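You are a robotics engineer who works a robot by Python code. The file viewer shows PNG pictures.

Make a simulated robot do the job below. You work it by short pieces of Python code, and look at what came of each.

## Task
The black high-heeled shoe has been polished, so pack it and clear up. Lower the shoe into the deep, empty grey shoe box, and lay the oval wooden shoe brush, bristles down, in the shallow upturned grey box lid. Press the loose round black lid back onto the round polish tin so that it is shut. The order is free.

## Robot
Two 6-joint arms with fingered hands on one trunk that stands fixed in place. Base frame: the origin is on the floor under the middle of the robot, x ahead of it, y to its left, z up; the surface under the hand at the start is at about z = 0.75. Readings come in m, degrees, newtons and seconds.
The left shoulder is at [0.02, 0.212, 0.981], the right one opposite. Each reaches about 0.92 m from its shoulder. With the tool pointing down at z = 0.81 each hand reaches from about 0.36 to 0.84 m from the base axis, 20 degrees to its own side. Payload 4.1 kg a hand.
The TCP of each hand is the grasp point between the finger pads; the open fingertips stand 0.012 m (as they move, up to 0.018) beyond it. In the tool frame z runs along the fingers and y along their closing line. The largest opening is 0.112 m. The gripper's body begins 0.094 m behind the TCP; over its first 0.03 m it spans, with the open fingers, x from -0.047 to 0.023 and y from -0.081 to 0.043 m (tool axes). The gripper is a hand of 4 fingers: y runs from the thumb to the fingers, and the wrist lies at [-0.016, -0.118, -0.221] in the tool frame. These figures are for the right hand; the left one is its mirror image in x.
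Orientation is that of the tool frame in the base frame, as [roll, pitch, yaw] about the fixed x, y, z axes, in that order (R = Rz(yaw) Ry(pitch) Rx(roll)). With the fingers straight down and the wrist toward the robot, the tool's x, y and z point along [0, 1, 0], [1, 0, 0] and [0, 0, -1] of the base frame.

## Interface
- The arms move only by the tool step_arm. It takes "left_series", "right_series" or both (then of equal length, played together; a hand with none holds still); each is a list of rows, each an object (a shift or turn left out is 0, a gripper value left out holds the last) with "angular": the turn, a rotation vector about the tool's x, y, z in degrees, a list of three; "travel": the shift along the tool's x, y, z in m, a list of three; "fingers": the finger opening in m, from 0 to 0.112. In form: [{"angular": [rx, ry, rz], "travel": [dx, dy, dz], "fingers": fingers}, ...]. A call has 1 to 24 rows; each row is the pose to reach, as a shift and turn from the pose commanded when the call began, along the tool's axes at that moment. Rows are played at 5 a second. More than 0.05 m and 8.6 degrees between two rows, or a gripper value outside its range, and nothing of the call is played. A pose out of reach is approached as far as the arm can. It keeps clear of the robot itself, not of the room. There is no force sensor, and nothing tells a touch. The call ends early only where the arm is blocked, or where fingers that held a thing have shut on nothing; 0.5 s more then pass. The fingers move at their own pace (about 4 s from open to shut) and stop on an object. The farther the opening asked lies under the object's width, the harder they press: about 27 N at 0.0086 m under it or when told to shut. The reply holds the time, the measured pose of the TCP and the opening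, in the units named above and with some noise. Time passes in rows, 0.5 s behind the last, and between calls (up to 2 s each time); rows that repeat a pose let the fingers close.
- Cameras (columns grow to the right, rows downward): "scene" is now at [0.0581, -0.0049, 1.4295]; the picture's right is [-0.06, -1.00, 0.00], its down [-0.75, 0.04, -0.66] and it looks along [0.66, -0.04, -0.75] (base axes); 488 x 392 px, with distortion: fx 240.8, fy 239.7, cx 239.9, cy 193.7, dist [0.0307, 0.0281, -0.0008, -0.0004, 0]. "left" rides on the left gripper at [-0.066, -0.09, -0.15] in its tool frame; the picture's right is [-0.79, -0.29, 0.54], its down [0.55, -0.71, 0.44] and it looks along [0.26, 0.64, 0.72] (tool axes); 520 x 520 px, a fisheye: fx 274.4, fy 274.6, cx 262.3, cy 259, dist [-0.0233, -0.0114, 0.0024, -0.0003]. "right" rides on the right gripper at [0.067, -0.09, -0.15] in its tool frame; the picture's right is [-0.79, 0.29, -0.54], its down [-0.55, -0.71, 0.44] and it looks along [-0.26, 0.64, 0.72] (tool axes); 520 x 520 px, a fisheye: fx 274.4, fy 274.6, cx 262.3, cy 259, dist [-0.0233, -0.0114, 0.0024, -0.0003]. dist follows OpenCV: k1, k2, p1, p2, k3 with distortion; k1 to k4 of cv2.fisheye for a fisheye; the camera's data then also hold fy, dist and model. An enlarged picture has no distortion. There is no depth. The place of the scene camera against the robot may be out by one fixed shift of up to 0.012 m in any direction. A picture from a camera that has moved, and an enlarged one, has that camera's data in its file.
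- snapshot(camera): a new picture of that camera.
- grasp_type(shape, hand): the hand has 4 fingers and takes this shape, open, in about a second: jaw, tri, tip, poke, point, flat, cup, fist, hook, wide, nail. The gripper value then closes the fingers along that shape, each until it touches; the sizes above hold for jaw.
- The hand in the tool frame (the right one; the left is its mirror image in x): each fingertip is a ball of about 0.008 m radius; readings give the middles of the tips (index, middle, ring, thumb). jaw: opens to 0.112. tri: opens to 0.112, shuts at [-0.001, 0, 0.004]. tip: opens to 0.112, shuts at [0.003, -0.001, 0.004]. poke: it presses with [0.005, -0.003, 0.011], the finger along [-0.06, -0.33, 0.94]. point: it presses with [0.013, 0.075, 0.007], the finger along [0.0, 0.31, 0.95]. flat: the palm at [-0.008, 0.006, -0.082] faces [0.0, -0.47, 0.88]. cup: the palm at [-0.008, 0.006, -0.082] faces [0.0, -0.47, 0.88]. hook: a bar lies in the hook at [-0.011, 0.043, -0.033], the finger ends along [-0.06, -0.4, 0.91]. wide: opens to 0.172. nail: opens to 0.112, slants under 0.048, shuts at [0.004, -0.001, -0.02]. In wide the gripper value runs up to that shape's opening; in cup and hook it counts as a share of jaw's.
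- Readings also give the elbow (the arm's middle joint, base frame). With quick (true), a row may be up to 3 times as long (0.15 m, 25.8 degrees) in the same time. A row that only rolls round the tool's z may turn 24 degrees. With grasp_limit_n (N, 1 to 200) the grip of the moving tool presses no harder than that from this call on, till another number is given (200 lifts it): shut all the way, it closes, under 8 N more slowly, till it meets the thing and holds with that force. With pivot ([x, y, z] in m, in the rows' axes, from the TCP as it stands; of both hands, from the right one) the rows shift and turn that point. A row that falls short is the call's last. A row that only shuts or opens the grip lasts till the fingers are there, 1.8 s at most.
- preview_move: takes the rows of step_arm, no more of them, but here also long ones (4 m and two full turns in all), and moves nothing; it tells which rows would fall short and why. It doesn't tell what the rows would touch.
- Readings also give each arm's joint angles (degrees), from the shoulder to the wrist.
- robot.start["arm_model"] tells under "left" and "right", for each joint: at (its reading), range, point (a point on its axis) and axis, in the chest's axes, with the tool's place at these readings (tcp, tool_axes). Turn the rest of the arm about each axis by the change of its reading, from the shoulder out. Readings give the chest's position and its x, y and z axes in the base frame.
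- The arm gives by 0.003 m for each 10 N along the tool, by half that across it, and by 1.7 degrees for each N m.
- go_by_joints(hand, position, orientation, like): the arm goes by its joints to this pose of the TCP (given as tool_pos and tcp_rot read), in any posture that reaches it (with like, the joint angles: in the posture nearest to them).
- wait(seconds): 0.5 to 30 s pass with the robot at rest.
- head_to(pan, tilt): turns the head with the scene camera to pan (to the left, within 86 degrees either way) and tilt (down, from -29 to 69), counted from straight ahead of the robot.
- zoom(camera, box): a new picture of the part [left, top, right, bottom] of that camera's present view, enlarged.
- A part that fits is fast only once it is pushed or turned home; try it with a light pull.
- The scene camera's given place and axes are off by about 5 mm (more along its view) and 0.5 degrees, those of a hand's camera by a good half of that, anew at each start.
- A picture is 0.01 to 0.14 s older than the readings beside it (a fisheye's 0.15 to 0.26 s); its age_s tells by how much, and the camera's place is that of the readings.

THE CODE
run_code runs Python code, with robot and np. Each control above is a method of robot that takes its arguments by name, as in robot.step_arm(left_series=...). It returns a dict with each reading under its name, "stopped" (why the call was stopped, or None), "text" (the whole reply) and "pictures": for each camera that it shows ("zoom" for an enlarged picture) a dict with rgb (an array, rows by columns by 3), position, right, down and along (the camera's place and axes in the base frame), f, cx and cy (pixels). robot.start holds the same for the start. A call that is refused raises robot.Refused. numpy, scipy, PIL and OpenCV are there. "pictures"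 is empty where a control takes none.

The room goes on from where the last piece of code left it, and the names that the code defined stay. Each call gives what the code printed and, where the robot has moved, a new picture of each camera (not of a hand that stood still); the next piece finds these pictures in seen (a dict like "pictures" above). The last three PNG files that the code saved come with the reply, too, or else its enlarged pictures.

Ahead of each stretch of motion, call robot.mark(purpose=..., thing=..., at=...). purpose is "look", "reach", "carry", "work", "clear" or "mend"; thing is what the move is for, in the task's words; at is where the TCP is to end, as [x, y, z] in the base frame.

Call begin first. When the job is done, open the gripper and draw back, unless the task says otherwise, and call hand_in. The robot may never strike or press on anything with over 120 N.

Request:
begin()

```text
The code runs in /workdir/runs/start0.
time_s: 0.0
left_tool_pos: [0.3501, 0.1772, 1.0825]
left_tcp_rot: [180.0, 0.0, 90.1]
left_gripper_width: 0.1117
left_shape: jaw
left_fingertips: [[-0.012, 0.0635, 0.0038], [0.011, 0.0637, 0.0044], [0.0339, 0.0638, 0.0003], [-0.0005, -0.0643, 0.0018]]
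left_joint angles: [-40.4, -11.5, 0.0, 133.1, -50.6, 50.8, 64.3]
left_elbow: [-0.011, 0.3638, 1.3204]
right_tool_pos: [0.5408, -0.2074, 1.0662]
right_tcp_rot: [-180.0, 0.0, 90.0]
right_gripper_width: 0.1117
right_shape: jaw
right_fingertips: [[0.0116, 0.0625, 0.0043], [-0.0111, 0.0642, 0.0041], [-0.034, 0.0635, -0.0002], [0.0001, -0.0641, 0.0011]]
right_joint angles: [-19.1, 13.9, 0.0, 104.0, -46.1, 39.2, 43.0]
right_elbow: [0.137, -0.2932, 1.3234]
chest position: [0.0007, -0.0012, 0.9799]
chest axes: [[1.0, 0.0, 0.0], [0.0, 1.0, 0.0], [0.0, 0.0, 1.0]]
head pan, tilt: [-3.2, 48.9]
at 0 s; pictures: scene, right, left
```

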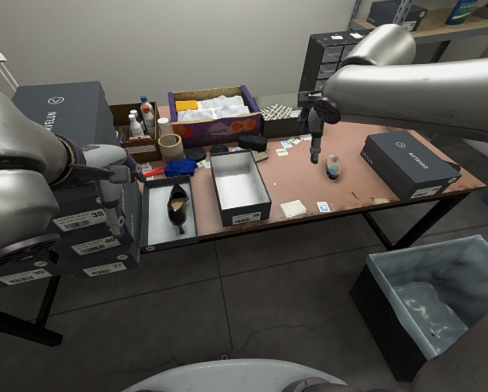

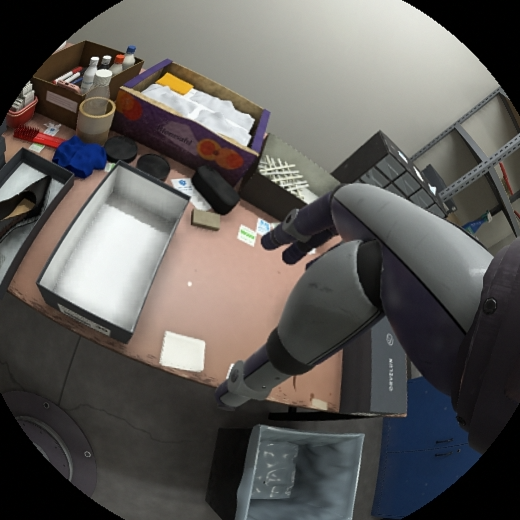

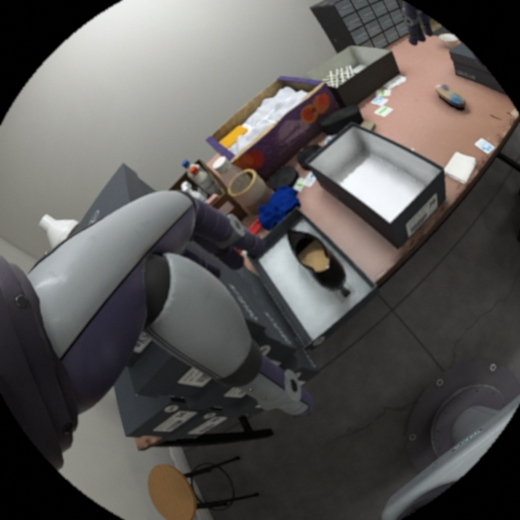

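```python
import pprint
from PIL import Image
print(robot.start.keys())
pprint.pprint(robot.start['arm_model'])
for k,v in robot.start['pictures'].items():
    print(k,{a:(b if a!='rgb' else b.shape) for a,b in v.items()})
Z={}
def zm(name,cam,box):
    r=robot.zoom(camera=cam,box=box)
    p=r['pictures']['zoom']; Z[name]=p
    Image.fromarray(p['rgb']).save(name+'.png')
    return p
p=zm('s_shoe','scene',[125,160,225,260])
print({a:(b if a!='rgb' else b.shape) for a,b in p.items()})
zm('s_tin','scene',[170,120,250,200])
zm('s_brush','scene',[295,130,375,210])
```

```text
dict_keys(['stopped', 'text', 'time_s', 'left_tool_pos', 'left_tcp_rot', 'left_gripper_width', 'left_shape', 'left_fingertips', 'left_joint angles', 'left_elbow', 'right_tool_pos', 'right_tcp_rot', 'right_gripper_width', 'right_shape', 'right_fingertips', 'right_joint angles', 'right_elbow', 'chest position', 'chest axes', 'head pan, tilt', 'pictures', 'arm_model'])
{'left': {'at': [-40.4, -11.47, 0.0, 133.09, -50.6, 50.76, 64.33],
          'axis': [[0.0, 0.3429, 0.9394],
                   [0.6481, 0.7154, -0.2611],
                   [0.0, 0.0, 0.0],
                   [0.6481, 0.7154, -0.2611],
                   [-0.6485, 0.6982, 0.3033],
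                   [0.7199, 0.4331, 0.5424],
                   [-0.6018, 0.0001, 0.7987]],
          'point': [[0.02, 0.1566, -0.1514],
                    [0.02, 0.2119, 0.0],
                    [0.0031, 0.263, 0.0979],
                    [-0.0092, 0.3629, 0.3409],
                    [0.0635, 0.2991, 0.347],
                    [0.2324, 0.1929, 0.323],
                    [0.2745, 0.1929, 0.2671]],
          'range': [[-129.0, 129.0],
                    [-84.0, 118.0],
                    [0.0, 0.0],
                    [2.0, 147.0],
                    [-164.0, 164.0],
                    [-115.0, 115.0],
                    [-172.0, 172.0]],
          'slides': [False, False, False, False, False, False, False],
          'tcp': [0.3506, 0.1764, 0.1016],
          'tool_axes': [[0.0001, 1.0, 0.0],
                        [1.0, -0.0001, -0.0001],
                        [-0.0001, 0.0, -1.0]]},
 'right': {'at': [-19.08, 13.93, 0.0, 104.02, -46.06, 39.15, 43.04],
           'axis': [[0.0, 0.3429, -0.9394],
                    [-0.3269, 0.8878, 0.3241],
                    [0.0, 0.0, 0.0],
                    [-0.3269, 0.8878, 0.3241],
                    [0.8349, 0.4319, -0.3413],
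                    [-0.5458, 0.7305, -0.4105],
                    [0.6019, 0.001, -0.7986]],
           'point': [[0.02, -0.1566, -0.1514],
                     [0.02, -0.2119, 0.0],
                     [0.0454, -0.2408, 0.1048],
                     [0.138, -0.2945, 0.3452],
                     [0.2291, -0.2614, 0.3465],
                     [0.4227, -0.2247, 0.3071],
                     [0.4648, -0.2246, 0.2512]],
           'range': [[-129.0, 129.0],
                     [-84.0, 118.0],
                     [0.0, 0.0],
                     [2.0, 147.0],
                     [-164.0, 164.0],
                     [-115.0, 115.0],
                     [-172.0, 172.0]],
           'slides': [False, False, False, False, False, False, False],
           'tcp': [0.5409, -0.2079, 0.0857],
           'tool_axes': [[-0.001, 1.0, 0.0005],
                         [1.0, 0.001, 0.0002],
                         [0.0002, 0.0005, -1.0]]}}
scene {'position': array([ 0.0581, -0.0049,  1.4295]), 'right': array([-0.0555, -0.9985,  0.    ]), 'down': array([-0.7522,  0.0418, -0.6577]), 'along': array([ 0.6567, -0.0365, -0.7533]), 'f': 240.8, 'cx': 239.9, 'cy': 193.7, 'fy': 239.7, 'dist': array([ 0.0307,  0.0281, -0.0008, -0.0004,  0.    ]), 'model': 'radial', 'age_s': 0.028, 'rgb': (392, 488, 3)}
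right {'position': array([ 0.4498, -0.1423,  1.2148]), 'right': array([ 0.2872, -0.7924,  0.5383]), 'down': array([-0.7094, -0.5536, -0.4364]), 'along': array([ 0.6438, -0.2565, -0.7209]), 'f': 274.4, 'cx': 262.3, 'cy': 259.0, 'fy': 274.6, 'dist': array([-0.0233, -0.0114,  0.0024, -0.0003]), 'model': 'fisheye', 'age_s': 0.21, 'rgb': (520, 520, 3)}
left {'position': array([0.2602, 0.1091, 1.2322]), 'right': array([-0.2858, -0.7922, -0.5391]), 'down': array([-0.7103,  0.5528, -0.4357]), 'along': array([ 0.6432,  0.2584, -0.7207]), 'f': 274.4, 'cx': 262.3, 'cy': 259.0, 'fy': 274.6, 'dist': array([-0.0233, -0.0114,  0.0024, -0.0003]), 'model': 'fisheye', 'age_s': 0.209, 'rgb': (520, 520, 3)}
{'position': array([ 0.0581, -0.0049,  1.4295]), 'right': array([-0.0555, -0.9985,  0.    ]), 'down': array([-0.7522,  0.0418, -0.6577]), 'along': array([ 0.6567, -0.0365, -0.7533]), 'f': 940.7, 'cx': 495.4, 'cy': 132.0, 'age_s': 0.028, 'rgb': (392, 488, 3)}
at 0 s; pictures: s_shoe.png, s_tin.png, s_brush.png
```

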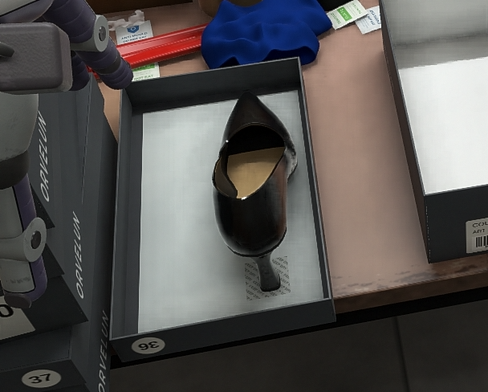

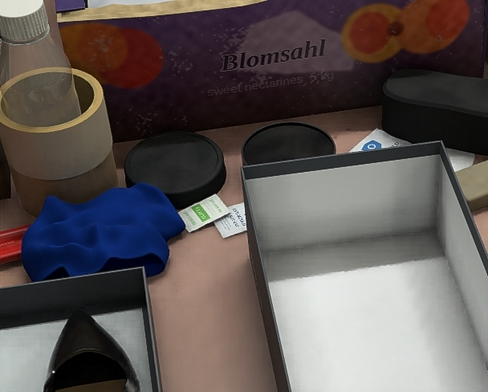

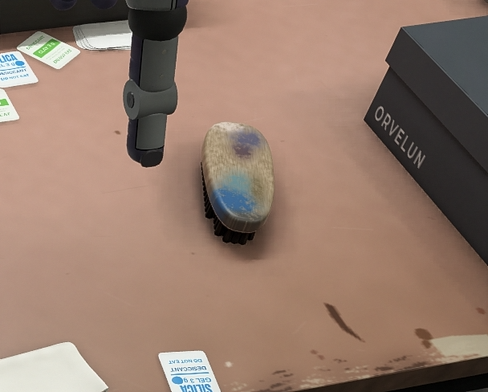

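```python
def up(name,s=2):
    im=Image.fromarray(Z[name]['rgb']); im=im.resize((im.width*s,im.height*s),Image.LANCZOS); im.save(name+'.png')
def gam(name,g=0.55,s=2):
    a=(255*(Z[name]['rgb']/255.)**g).astype(np.uint8)
    im=Image.fromarray(a); im=im.resize((im.width*s,im.height*s),Image.BICUBIC); im.save(name+'.png')
zm('r_tin','right',[95,115,180,200]);gam('r_tin')
zm('s_tin2','scene',[183,130,233,180]);gam('s_tin2')
zm('l_tin','left',[255,125,335,205]);gam('l_tin')
for n in ['r_tin','s_tin2','l_tin']: print({a:(b if a!='rgb' else b.shape) for a,b in Z[n].items()})
```

```text
{'position': array([ 0.4498, -0.1423,  1.2148]), 'right': array([ 0.2872, -0.7924,  0.5383]), 'down': array([-0.7094, -0.5536, -0.4364]), 'along': array([ 0.6438, -0.2565, -0.7209]), 'f': 1042.9, 'cx': 848.7, 'cy': 742.7, 'age_s': 0.21, 'rgb': (520, 520, 3)}
{'position': array([ 0.0581, -0.0049,  1.4295]), 'right': array([-0.0555, -0.9985,  0.    ]), 'down': array([-0.7522,  0.0418, -0.6577]), 'along': array([ 0.6567, -0.0365, -0.7533]), 'f': 1881.3, 'cx': 492.3, 'cy': 498.5, 'age_s': 0.028, 'rgb': (392, 488, 3)}
{'position': array([0.2602, 0.1091, 1.2322]), 'right': array([-0.2858, -0.7922, -0.5391]), 'down': array([-0.7103,  0.5528, -0.4357]), 'along': array([ 0.6432,  0.2584, -0.7207]), 'f': 1479.8, 'cx': 60.0, 'cy': 814.8, 'age_s': 0.209, 'rgb': (520, 520, 3)}
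at 0 s; pictures: r_tin.png, s_tin2.png, l_tin.png
```

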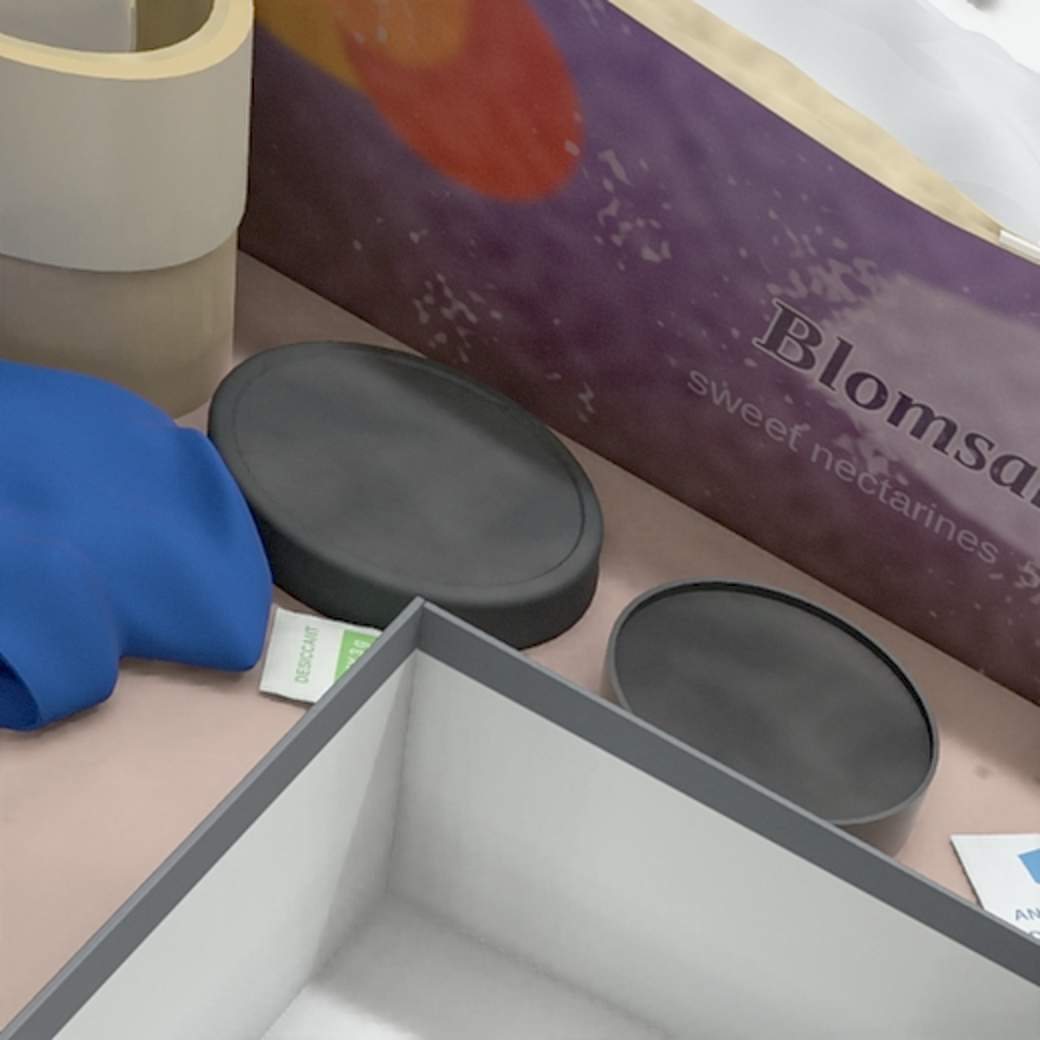

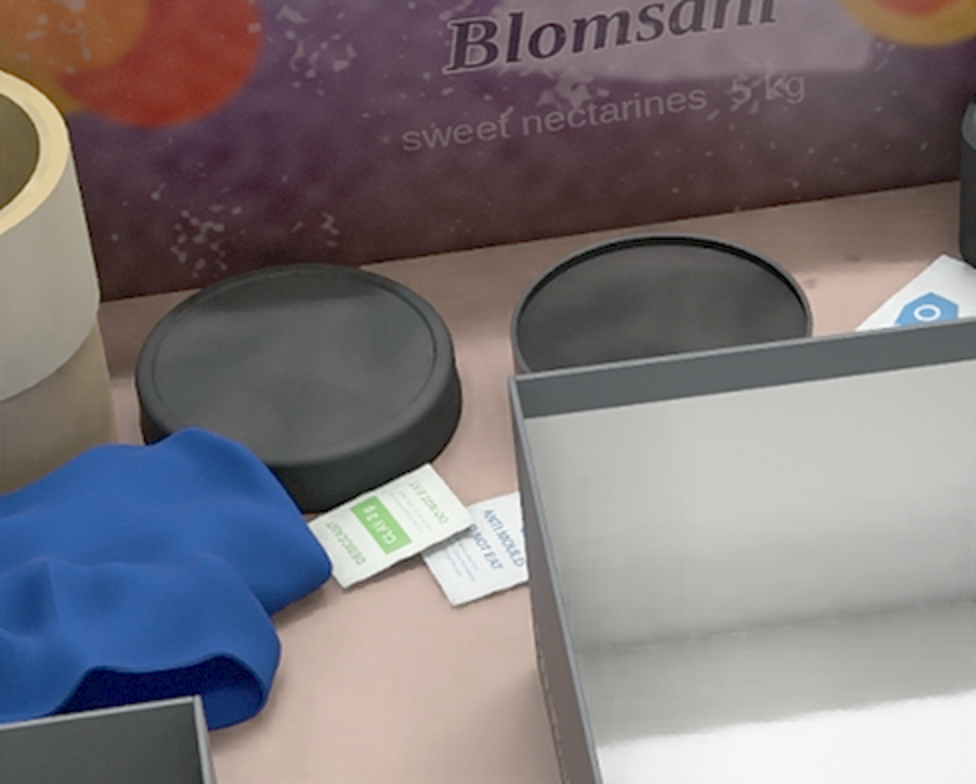

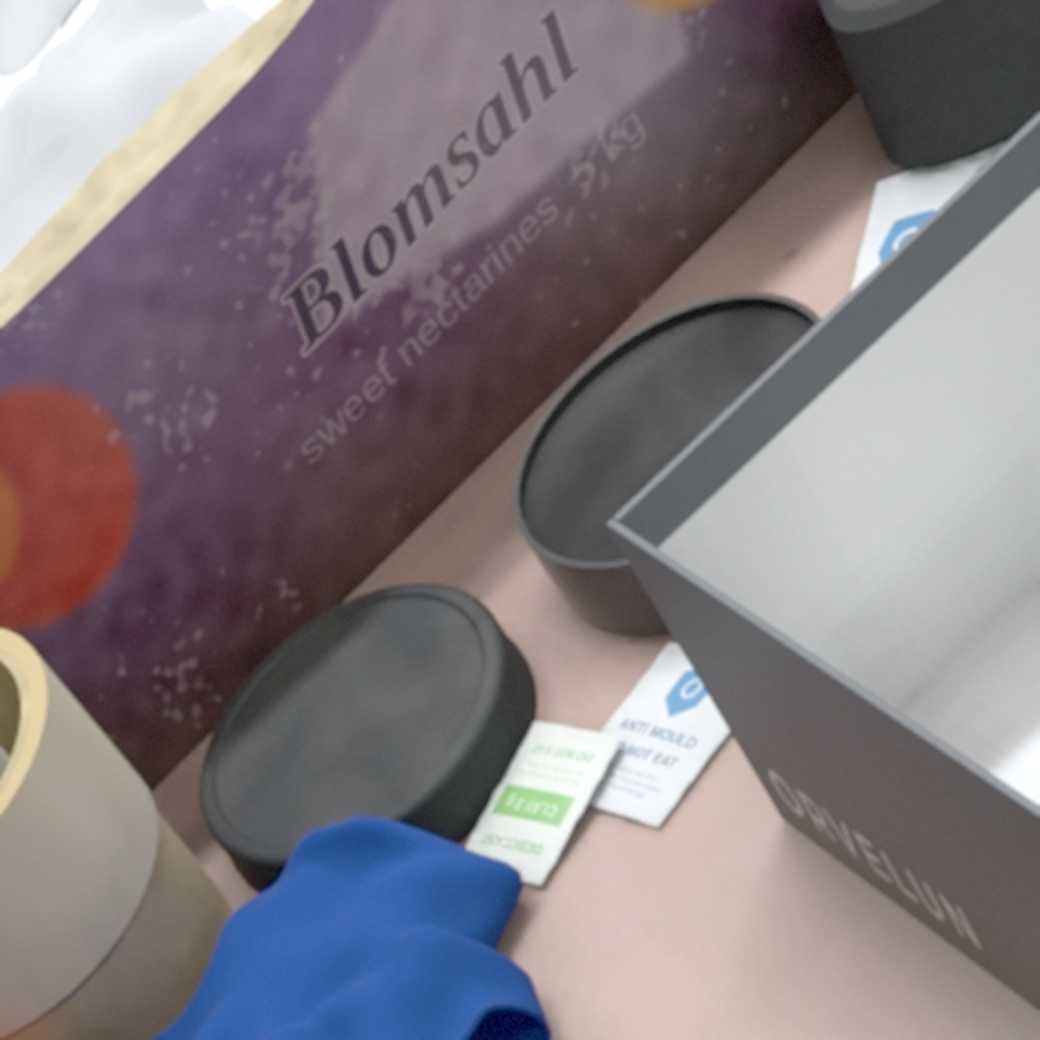

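```python
import cv2
from scipy.spatial.transform import Rotation as Rot
from scipy.optimize import least_squares
def ray(p,u,v,s=1):
    u=(u+0.5)/s-0.5; v=(v+0.5)/s-0.5
    fy=p.get('fy',p['f'])
    K=np.array([[p['f'],0,p['cx']],[0,fy,p['cy']],[0,0,1]])
    if 'dist' in p:
        pt=np.array([[[u,v]]],float)
        x,y=(cv2.fisheye.undistortPoints(pt,K,np.array(p['dist'])) if p['model']=='fisheye' else cv2.undistortPoints(pt,K,np.array(p['dist'])))[0,0]
    else:
        x=(u-p['cx'])/p['f']; y=(v-p['cy'])/fy
    d=x*np.array(p['right'])+y*np.array(p['down'])+np.array(p['along'])
    return np.array(p['position']),d/np.linalg.norm(d)
def proj(p,P,s=1):
    P=np.atleast_2d(P)-p['position']
    c=np.stack([P@p['right'],P@p['down'],P@p['along']],1)
    fy=p.get('fy',p['f'])
    K=np.array([[p['f'],0,p['cx']],[0,fy,p['cy']],[0,0,1]])
    if 'dist' in p:
        if p['model']=='fisheye': uv=cv2.fisheye.projectPoints(c[:,None,:].copy(),np.zeros(3),np.zeros(3),K,np.array(p['dist']))[0][:,0]
        else: uv=cv2.projectPoints(c[:,None,:].copy(),np.zeros(3),np.zeros(3),K,np.array(p['dist']))[0][:,0]
    else:
        uv=np.stack([p['f']*c[:,0]/c[:,2]+p['cx'],fy*c[:,1]/c[:,2]+p['cy']],1)
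    return (uv+0.5)*s-0.5
def onz(p,u,v,z,s=1):
    o,d=ray(p,u,v,s); return o+d*(z-o[2])/d[2]
def tri(*rs):
    A=np.zeros((3,3));b=np.zeros(3)
    for o,d in rs:
        M=np.eye(3)-np.outer(d,d);A+=M;b+=M@o
    P=np.linalg.solve(A,b)
    return P.round(4),[round(float(np.linalg.norm(np.cross(P-o,d))),4) for o,d in rs]
np.set_printoptions(precision=4,suppress=True)
R_,S_,L_=Z['r_tin'],Z['s_tin2'],Z['l_tin']
print('box corner',tri(ray(R_,419,598,2),ray(S_,510,377,2),ray(L_,609,522,2)))
print('sachet corner',tri(ray(R_,260,691,2),ray(S_,344,588,2),ray(L_,541,885,2)))
print('spot',tri(ray(R_,982,771,2),ray(S_,826,258,2),ray(L_,790,255,2)))
print('B',tri(ray(R_,753,345,2),ray(S_,444,73,2),ray(L_,303,357,2)))
zm('r_shoe','right',[0,135,100,295]);gam('r_shoe')
zm('l_shoe','left',[270,210,370,310]);gam('l_shoe')
zm('s_shoe2','scene',[148,178,208,242]);gam('s_shoe2')
```

```text
box corner (array([0.7881, 0.0649, 0.8341]), [0.0025, 0.0069, 0.0047])
sachet corner (array([0.8196, 0.1189, 0.7374]), [0.0026, 0.0075, 0.0053])
spot (array([ 0.9194, -0.0158,  0.7652]), [0.0043, 0.0084, 0.0046])
B (array([0.9643, 0.0917, 0.8009]), [0.0027, 0.0069, 0.0047])
at 0 s; pictures: r_shoe.png, l_shoe.png, s_shoe2.png
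```

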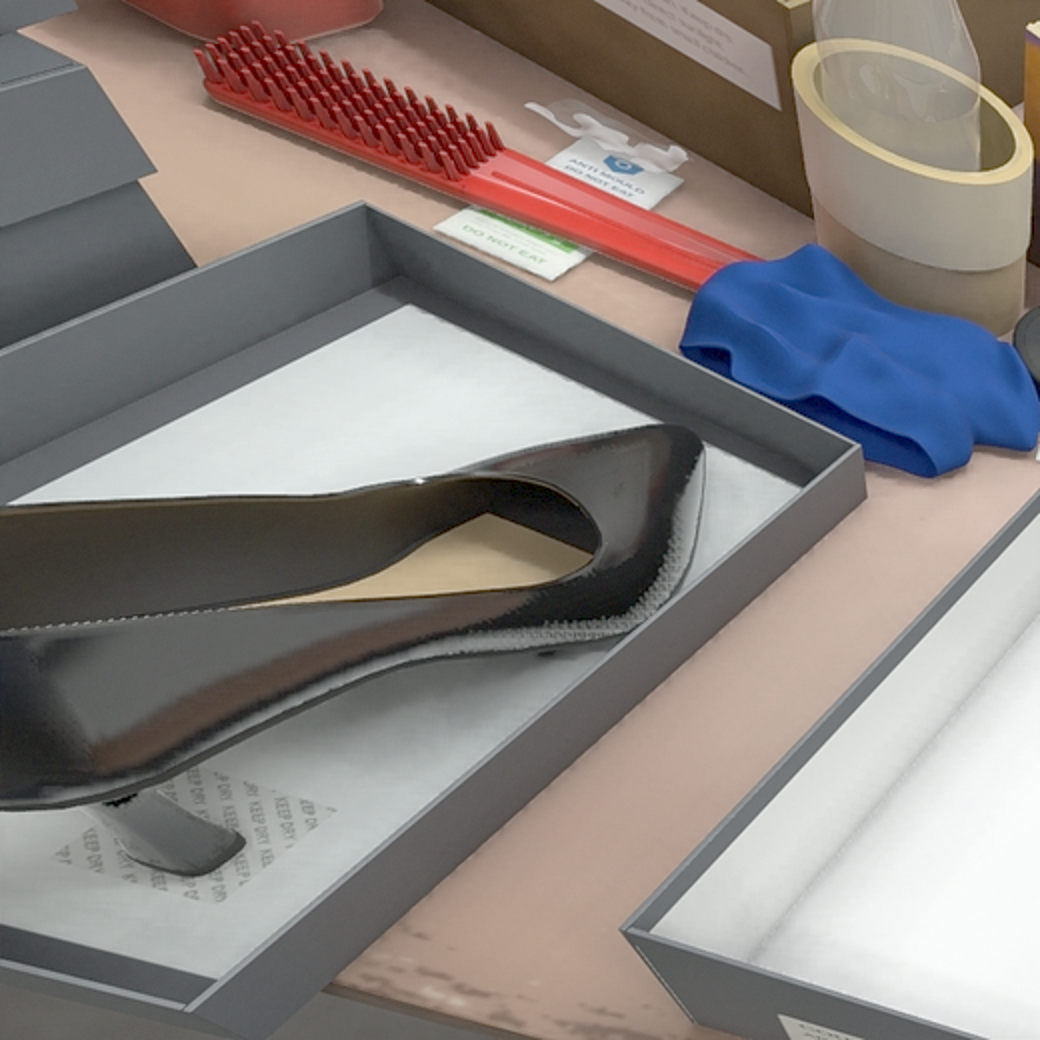

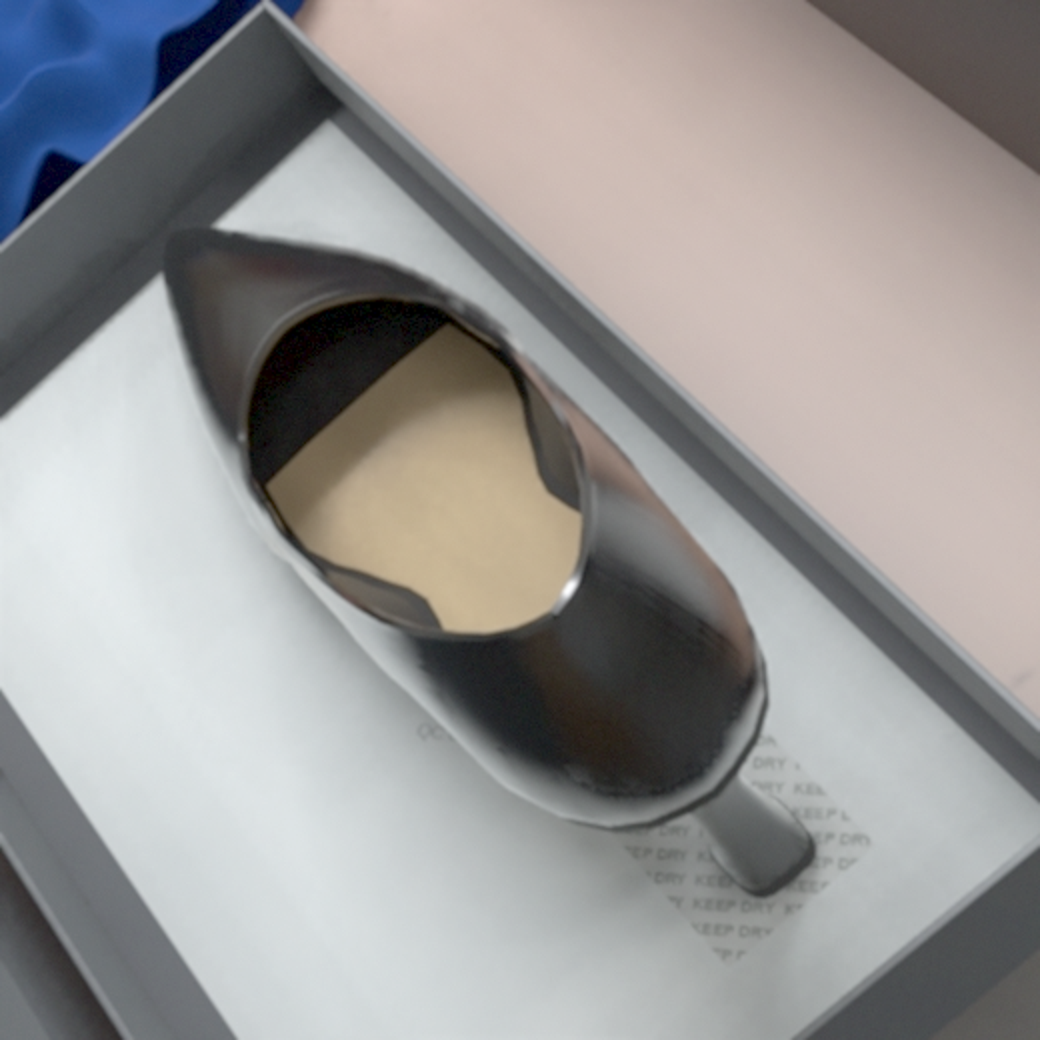

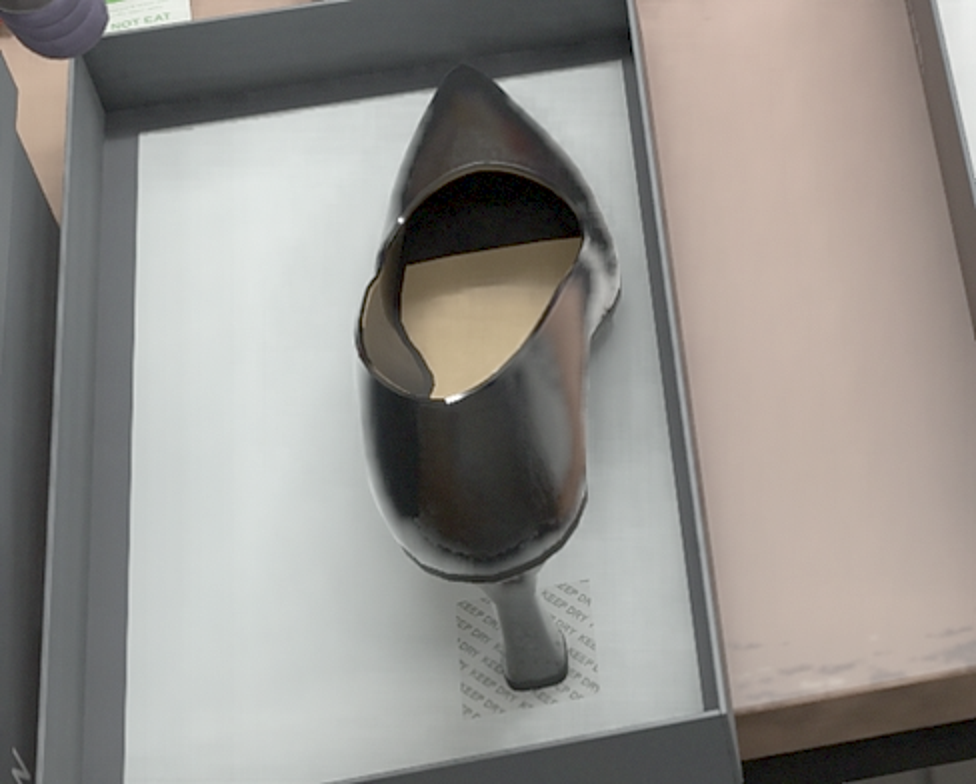

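```python
zm('r_box','right',[30,155,215,350]);gam('r_box',0.7)
zm('l_box','left',[300,110,460,270]);gam('l_box',0.7)
zm('s_box','scene',[190,140,300,232]);gam('s_box',0.7)
```

```text
at 0 s; pictures: r_box.png, l_box.png, s_box.png
```

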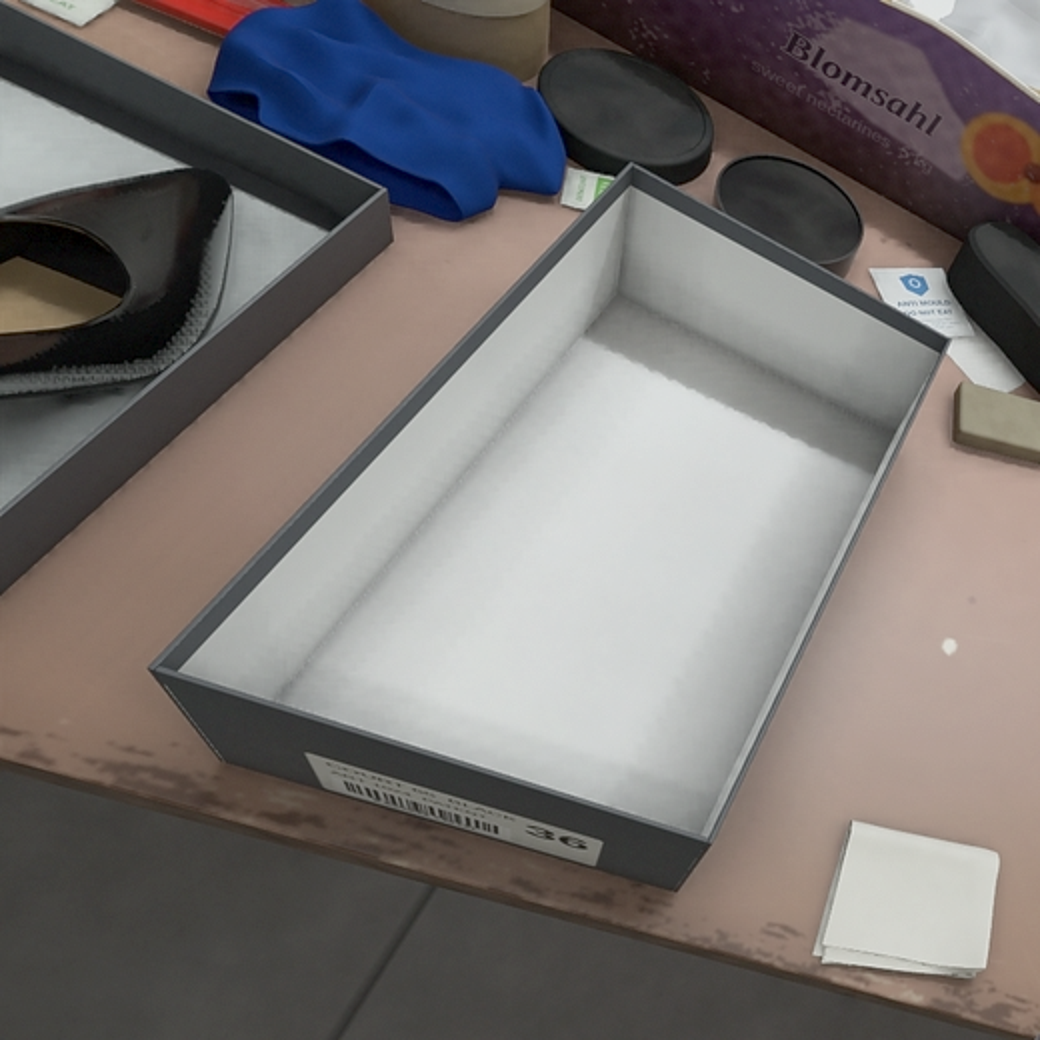

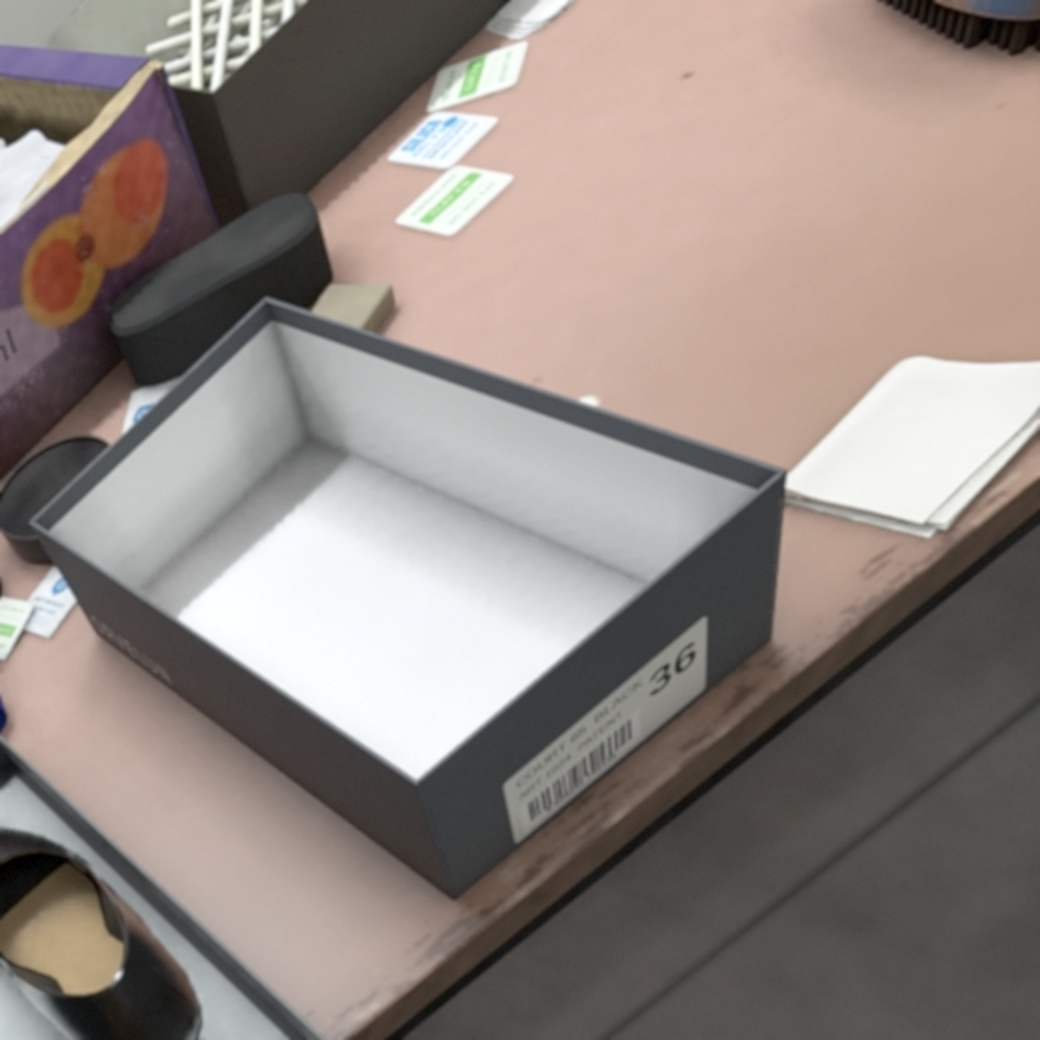

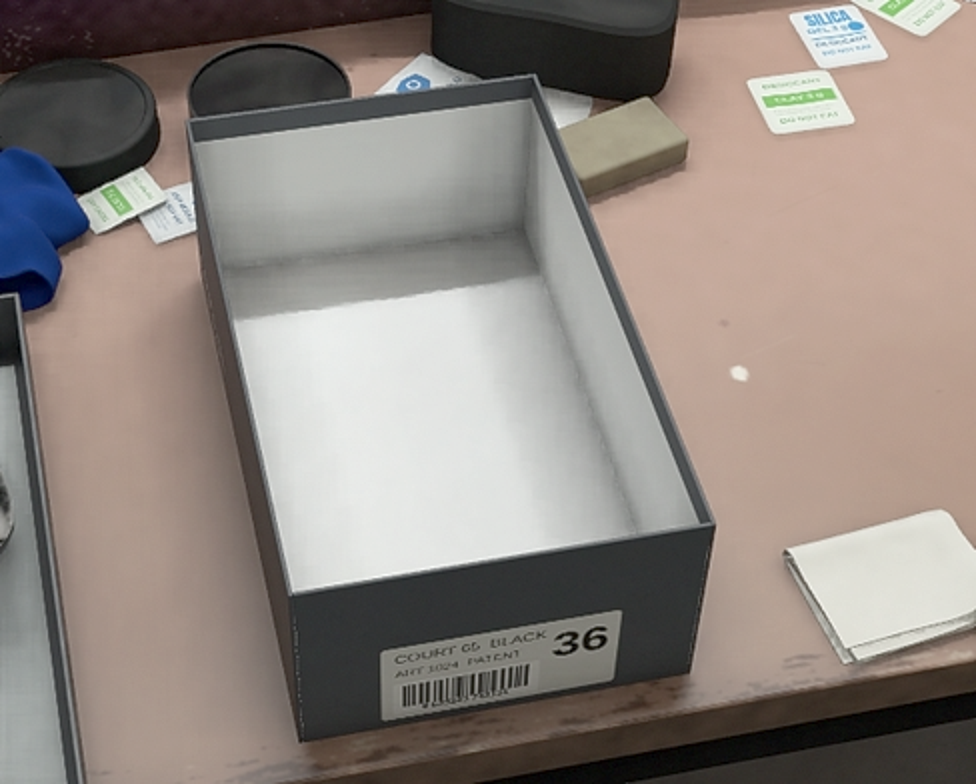

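```python
zm('l_brush','left',[425,72,477,124]);gam('l_brush',0.7)
zm('s_brush2','scene',[312,148,354,186]);gam('s_brush2',0.7)
zm('s_left','scene',[0,70,230,290]);gam('s_left',0.6)
```

```text
at 0 s; pictures: l_brush.png, s_brush2.png, s_left.png
```

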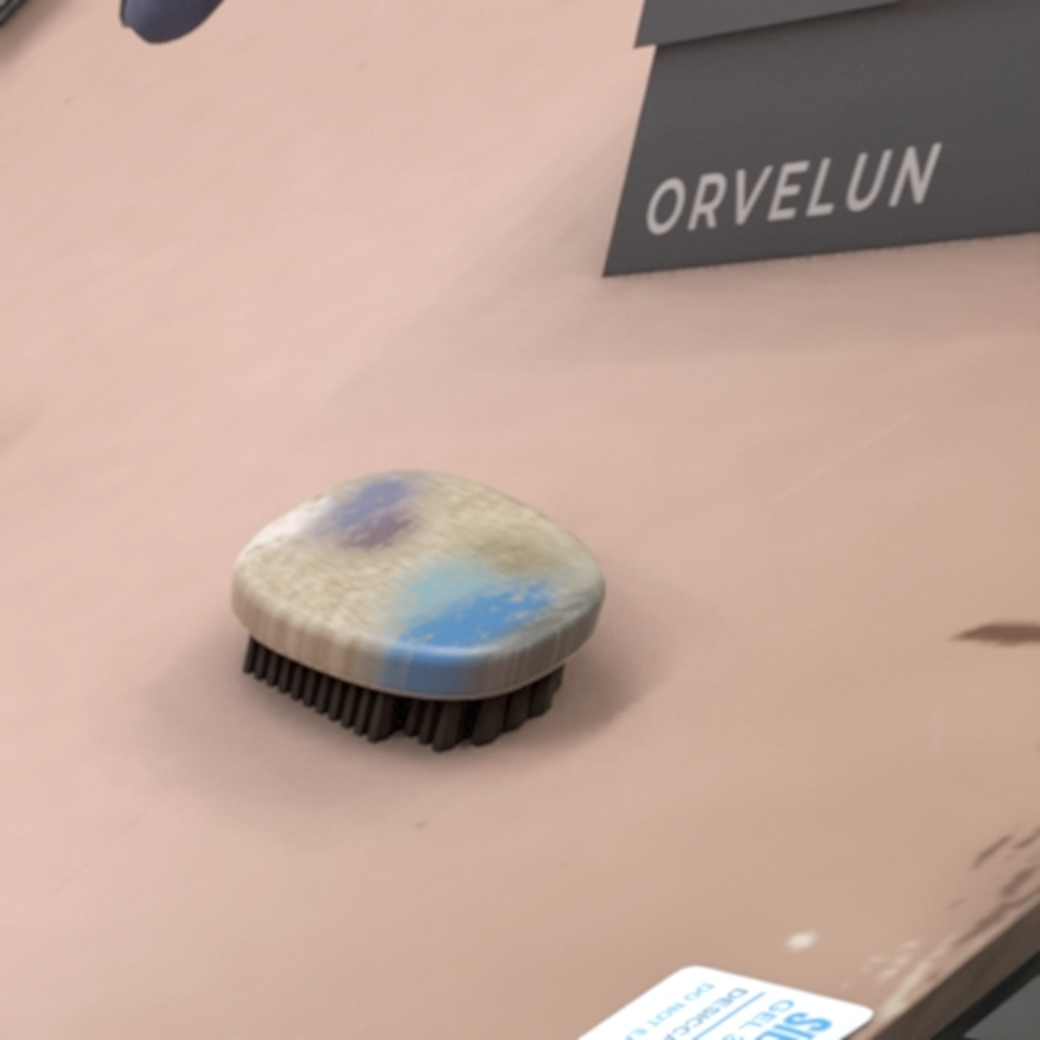

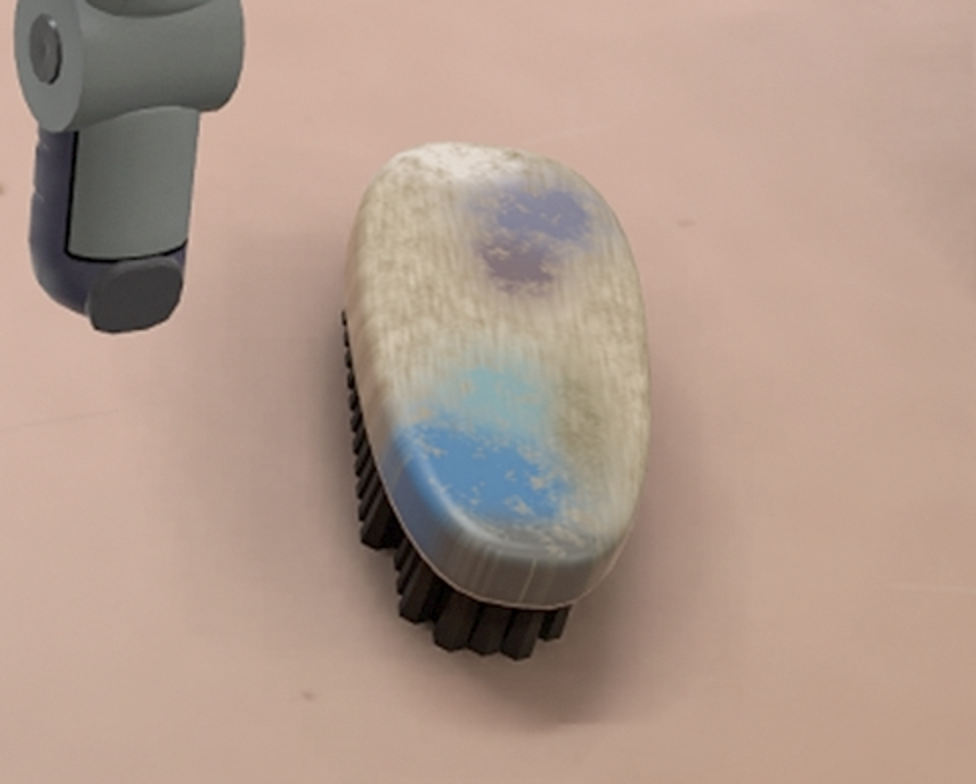

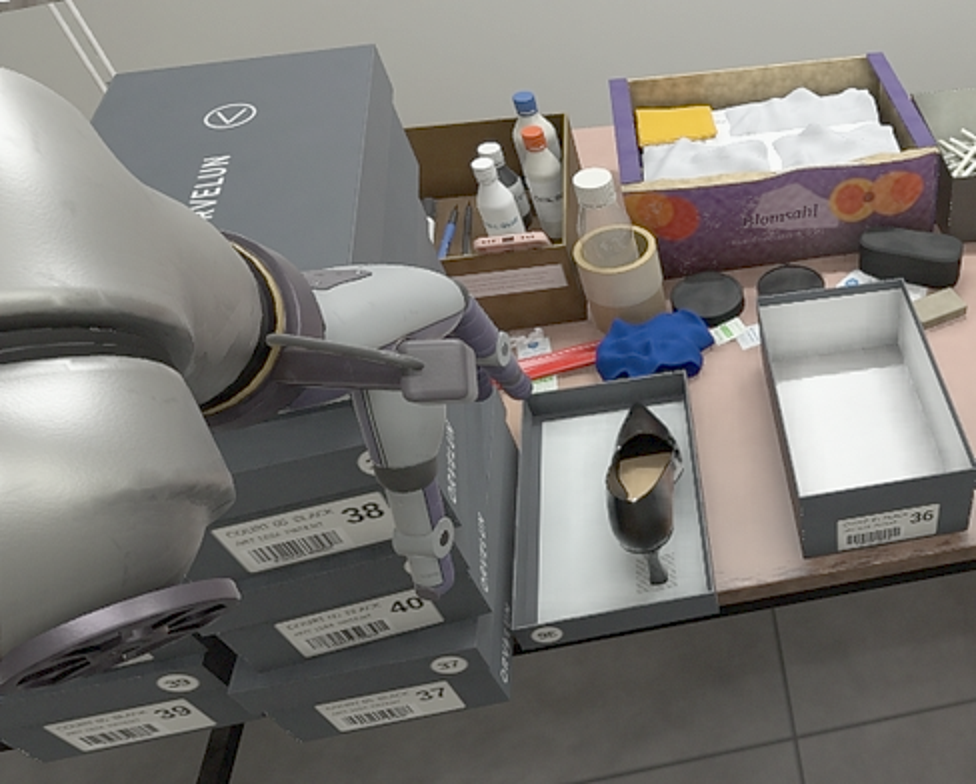

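```python
zm('l_lid','left',[225,195,385,365]);gam('l_lid',0.7)
zm('l_stack','left',[70,150,330,440]);gam('l_stack',0.6)
zm('r_mid','right',[160,150,290,280]);gam('r_mid',0.7)
```

```text
at 0 s; pictures: l_lid.png, l_stack.png, r_mid.png
```

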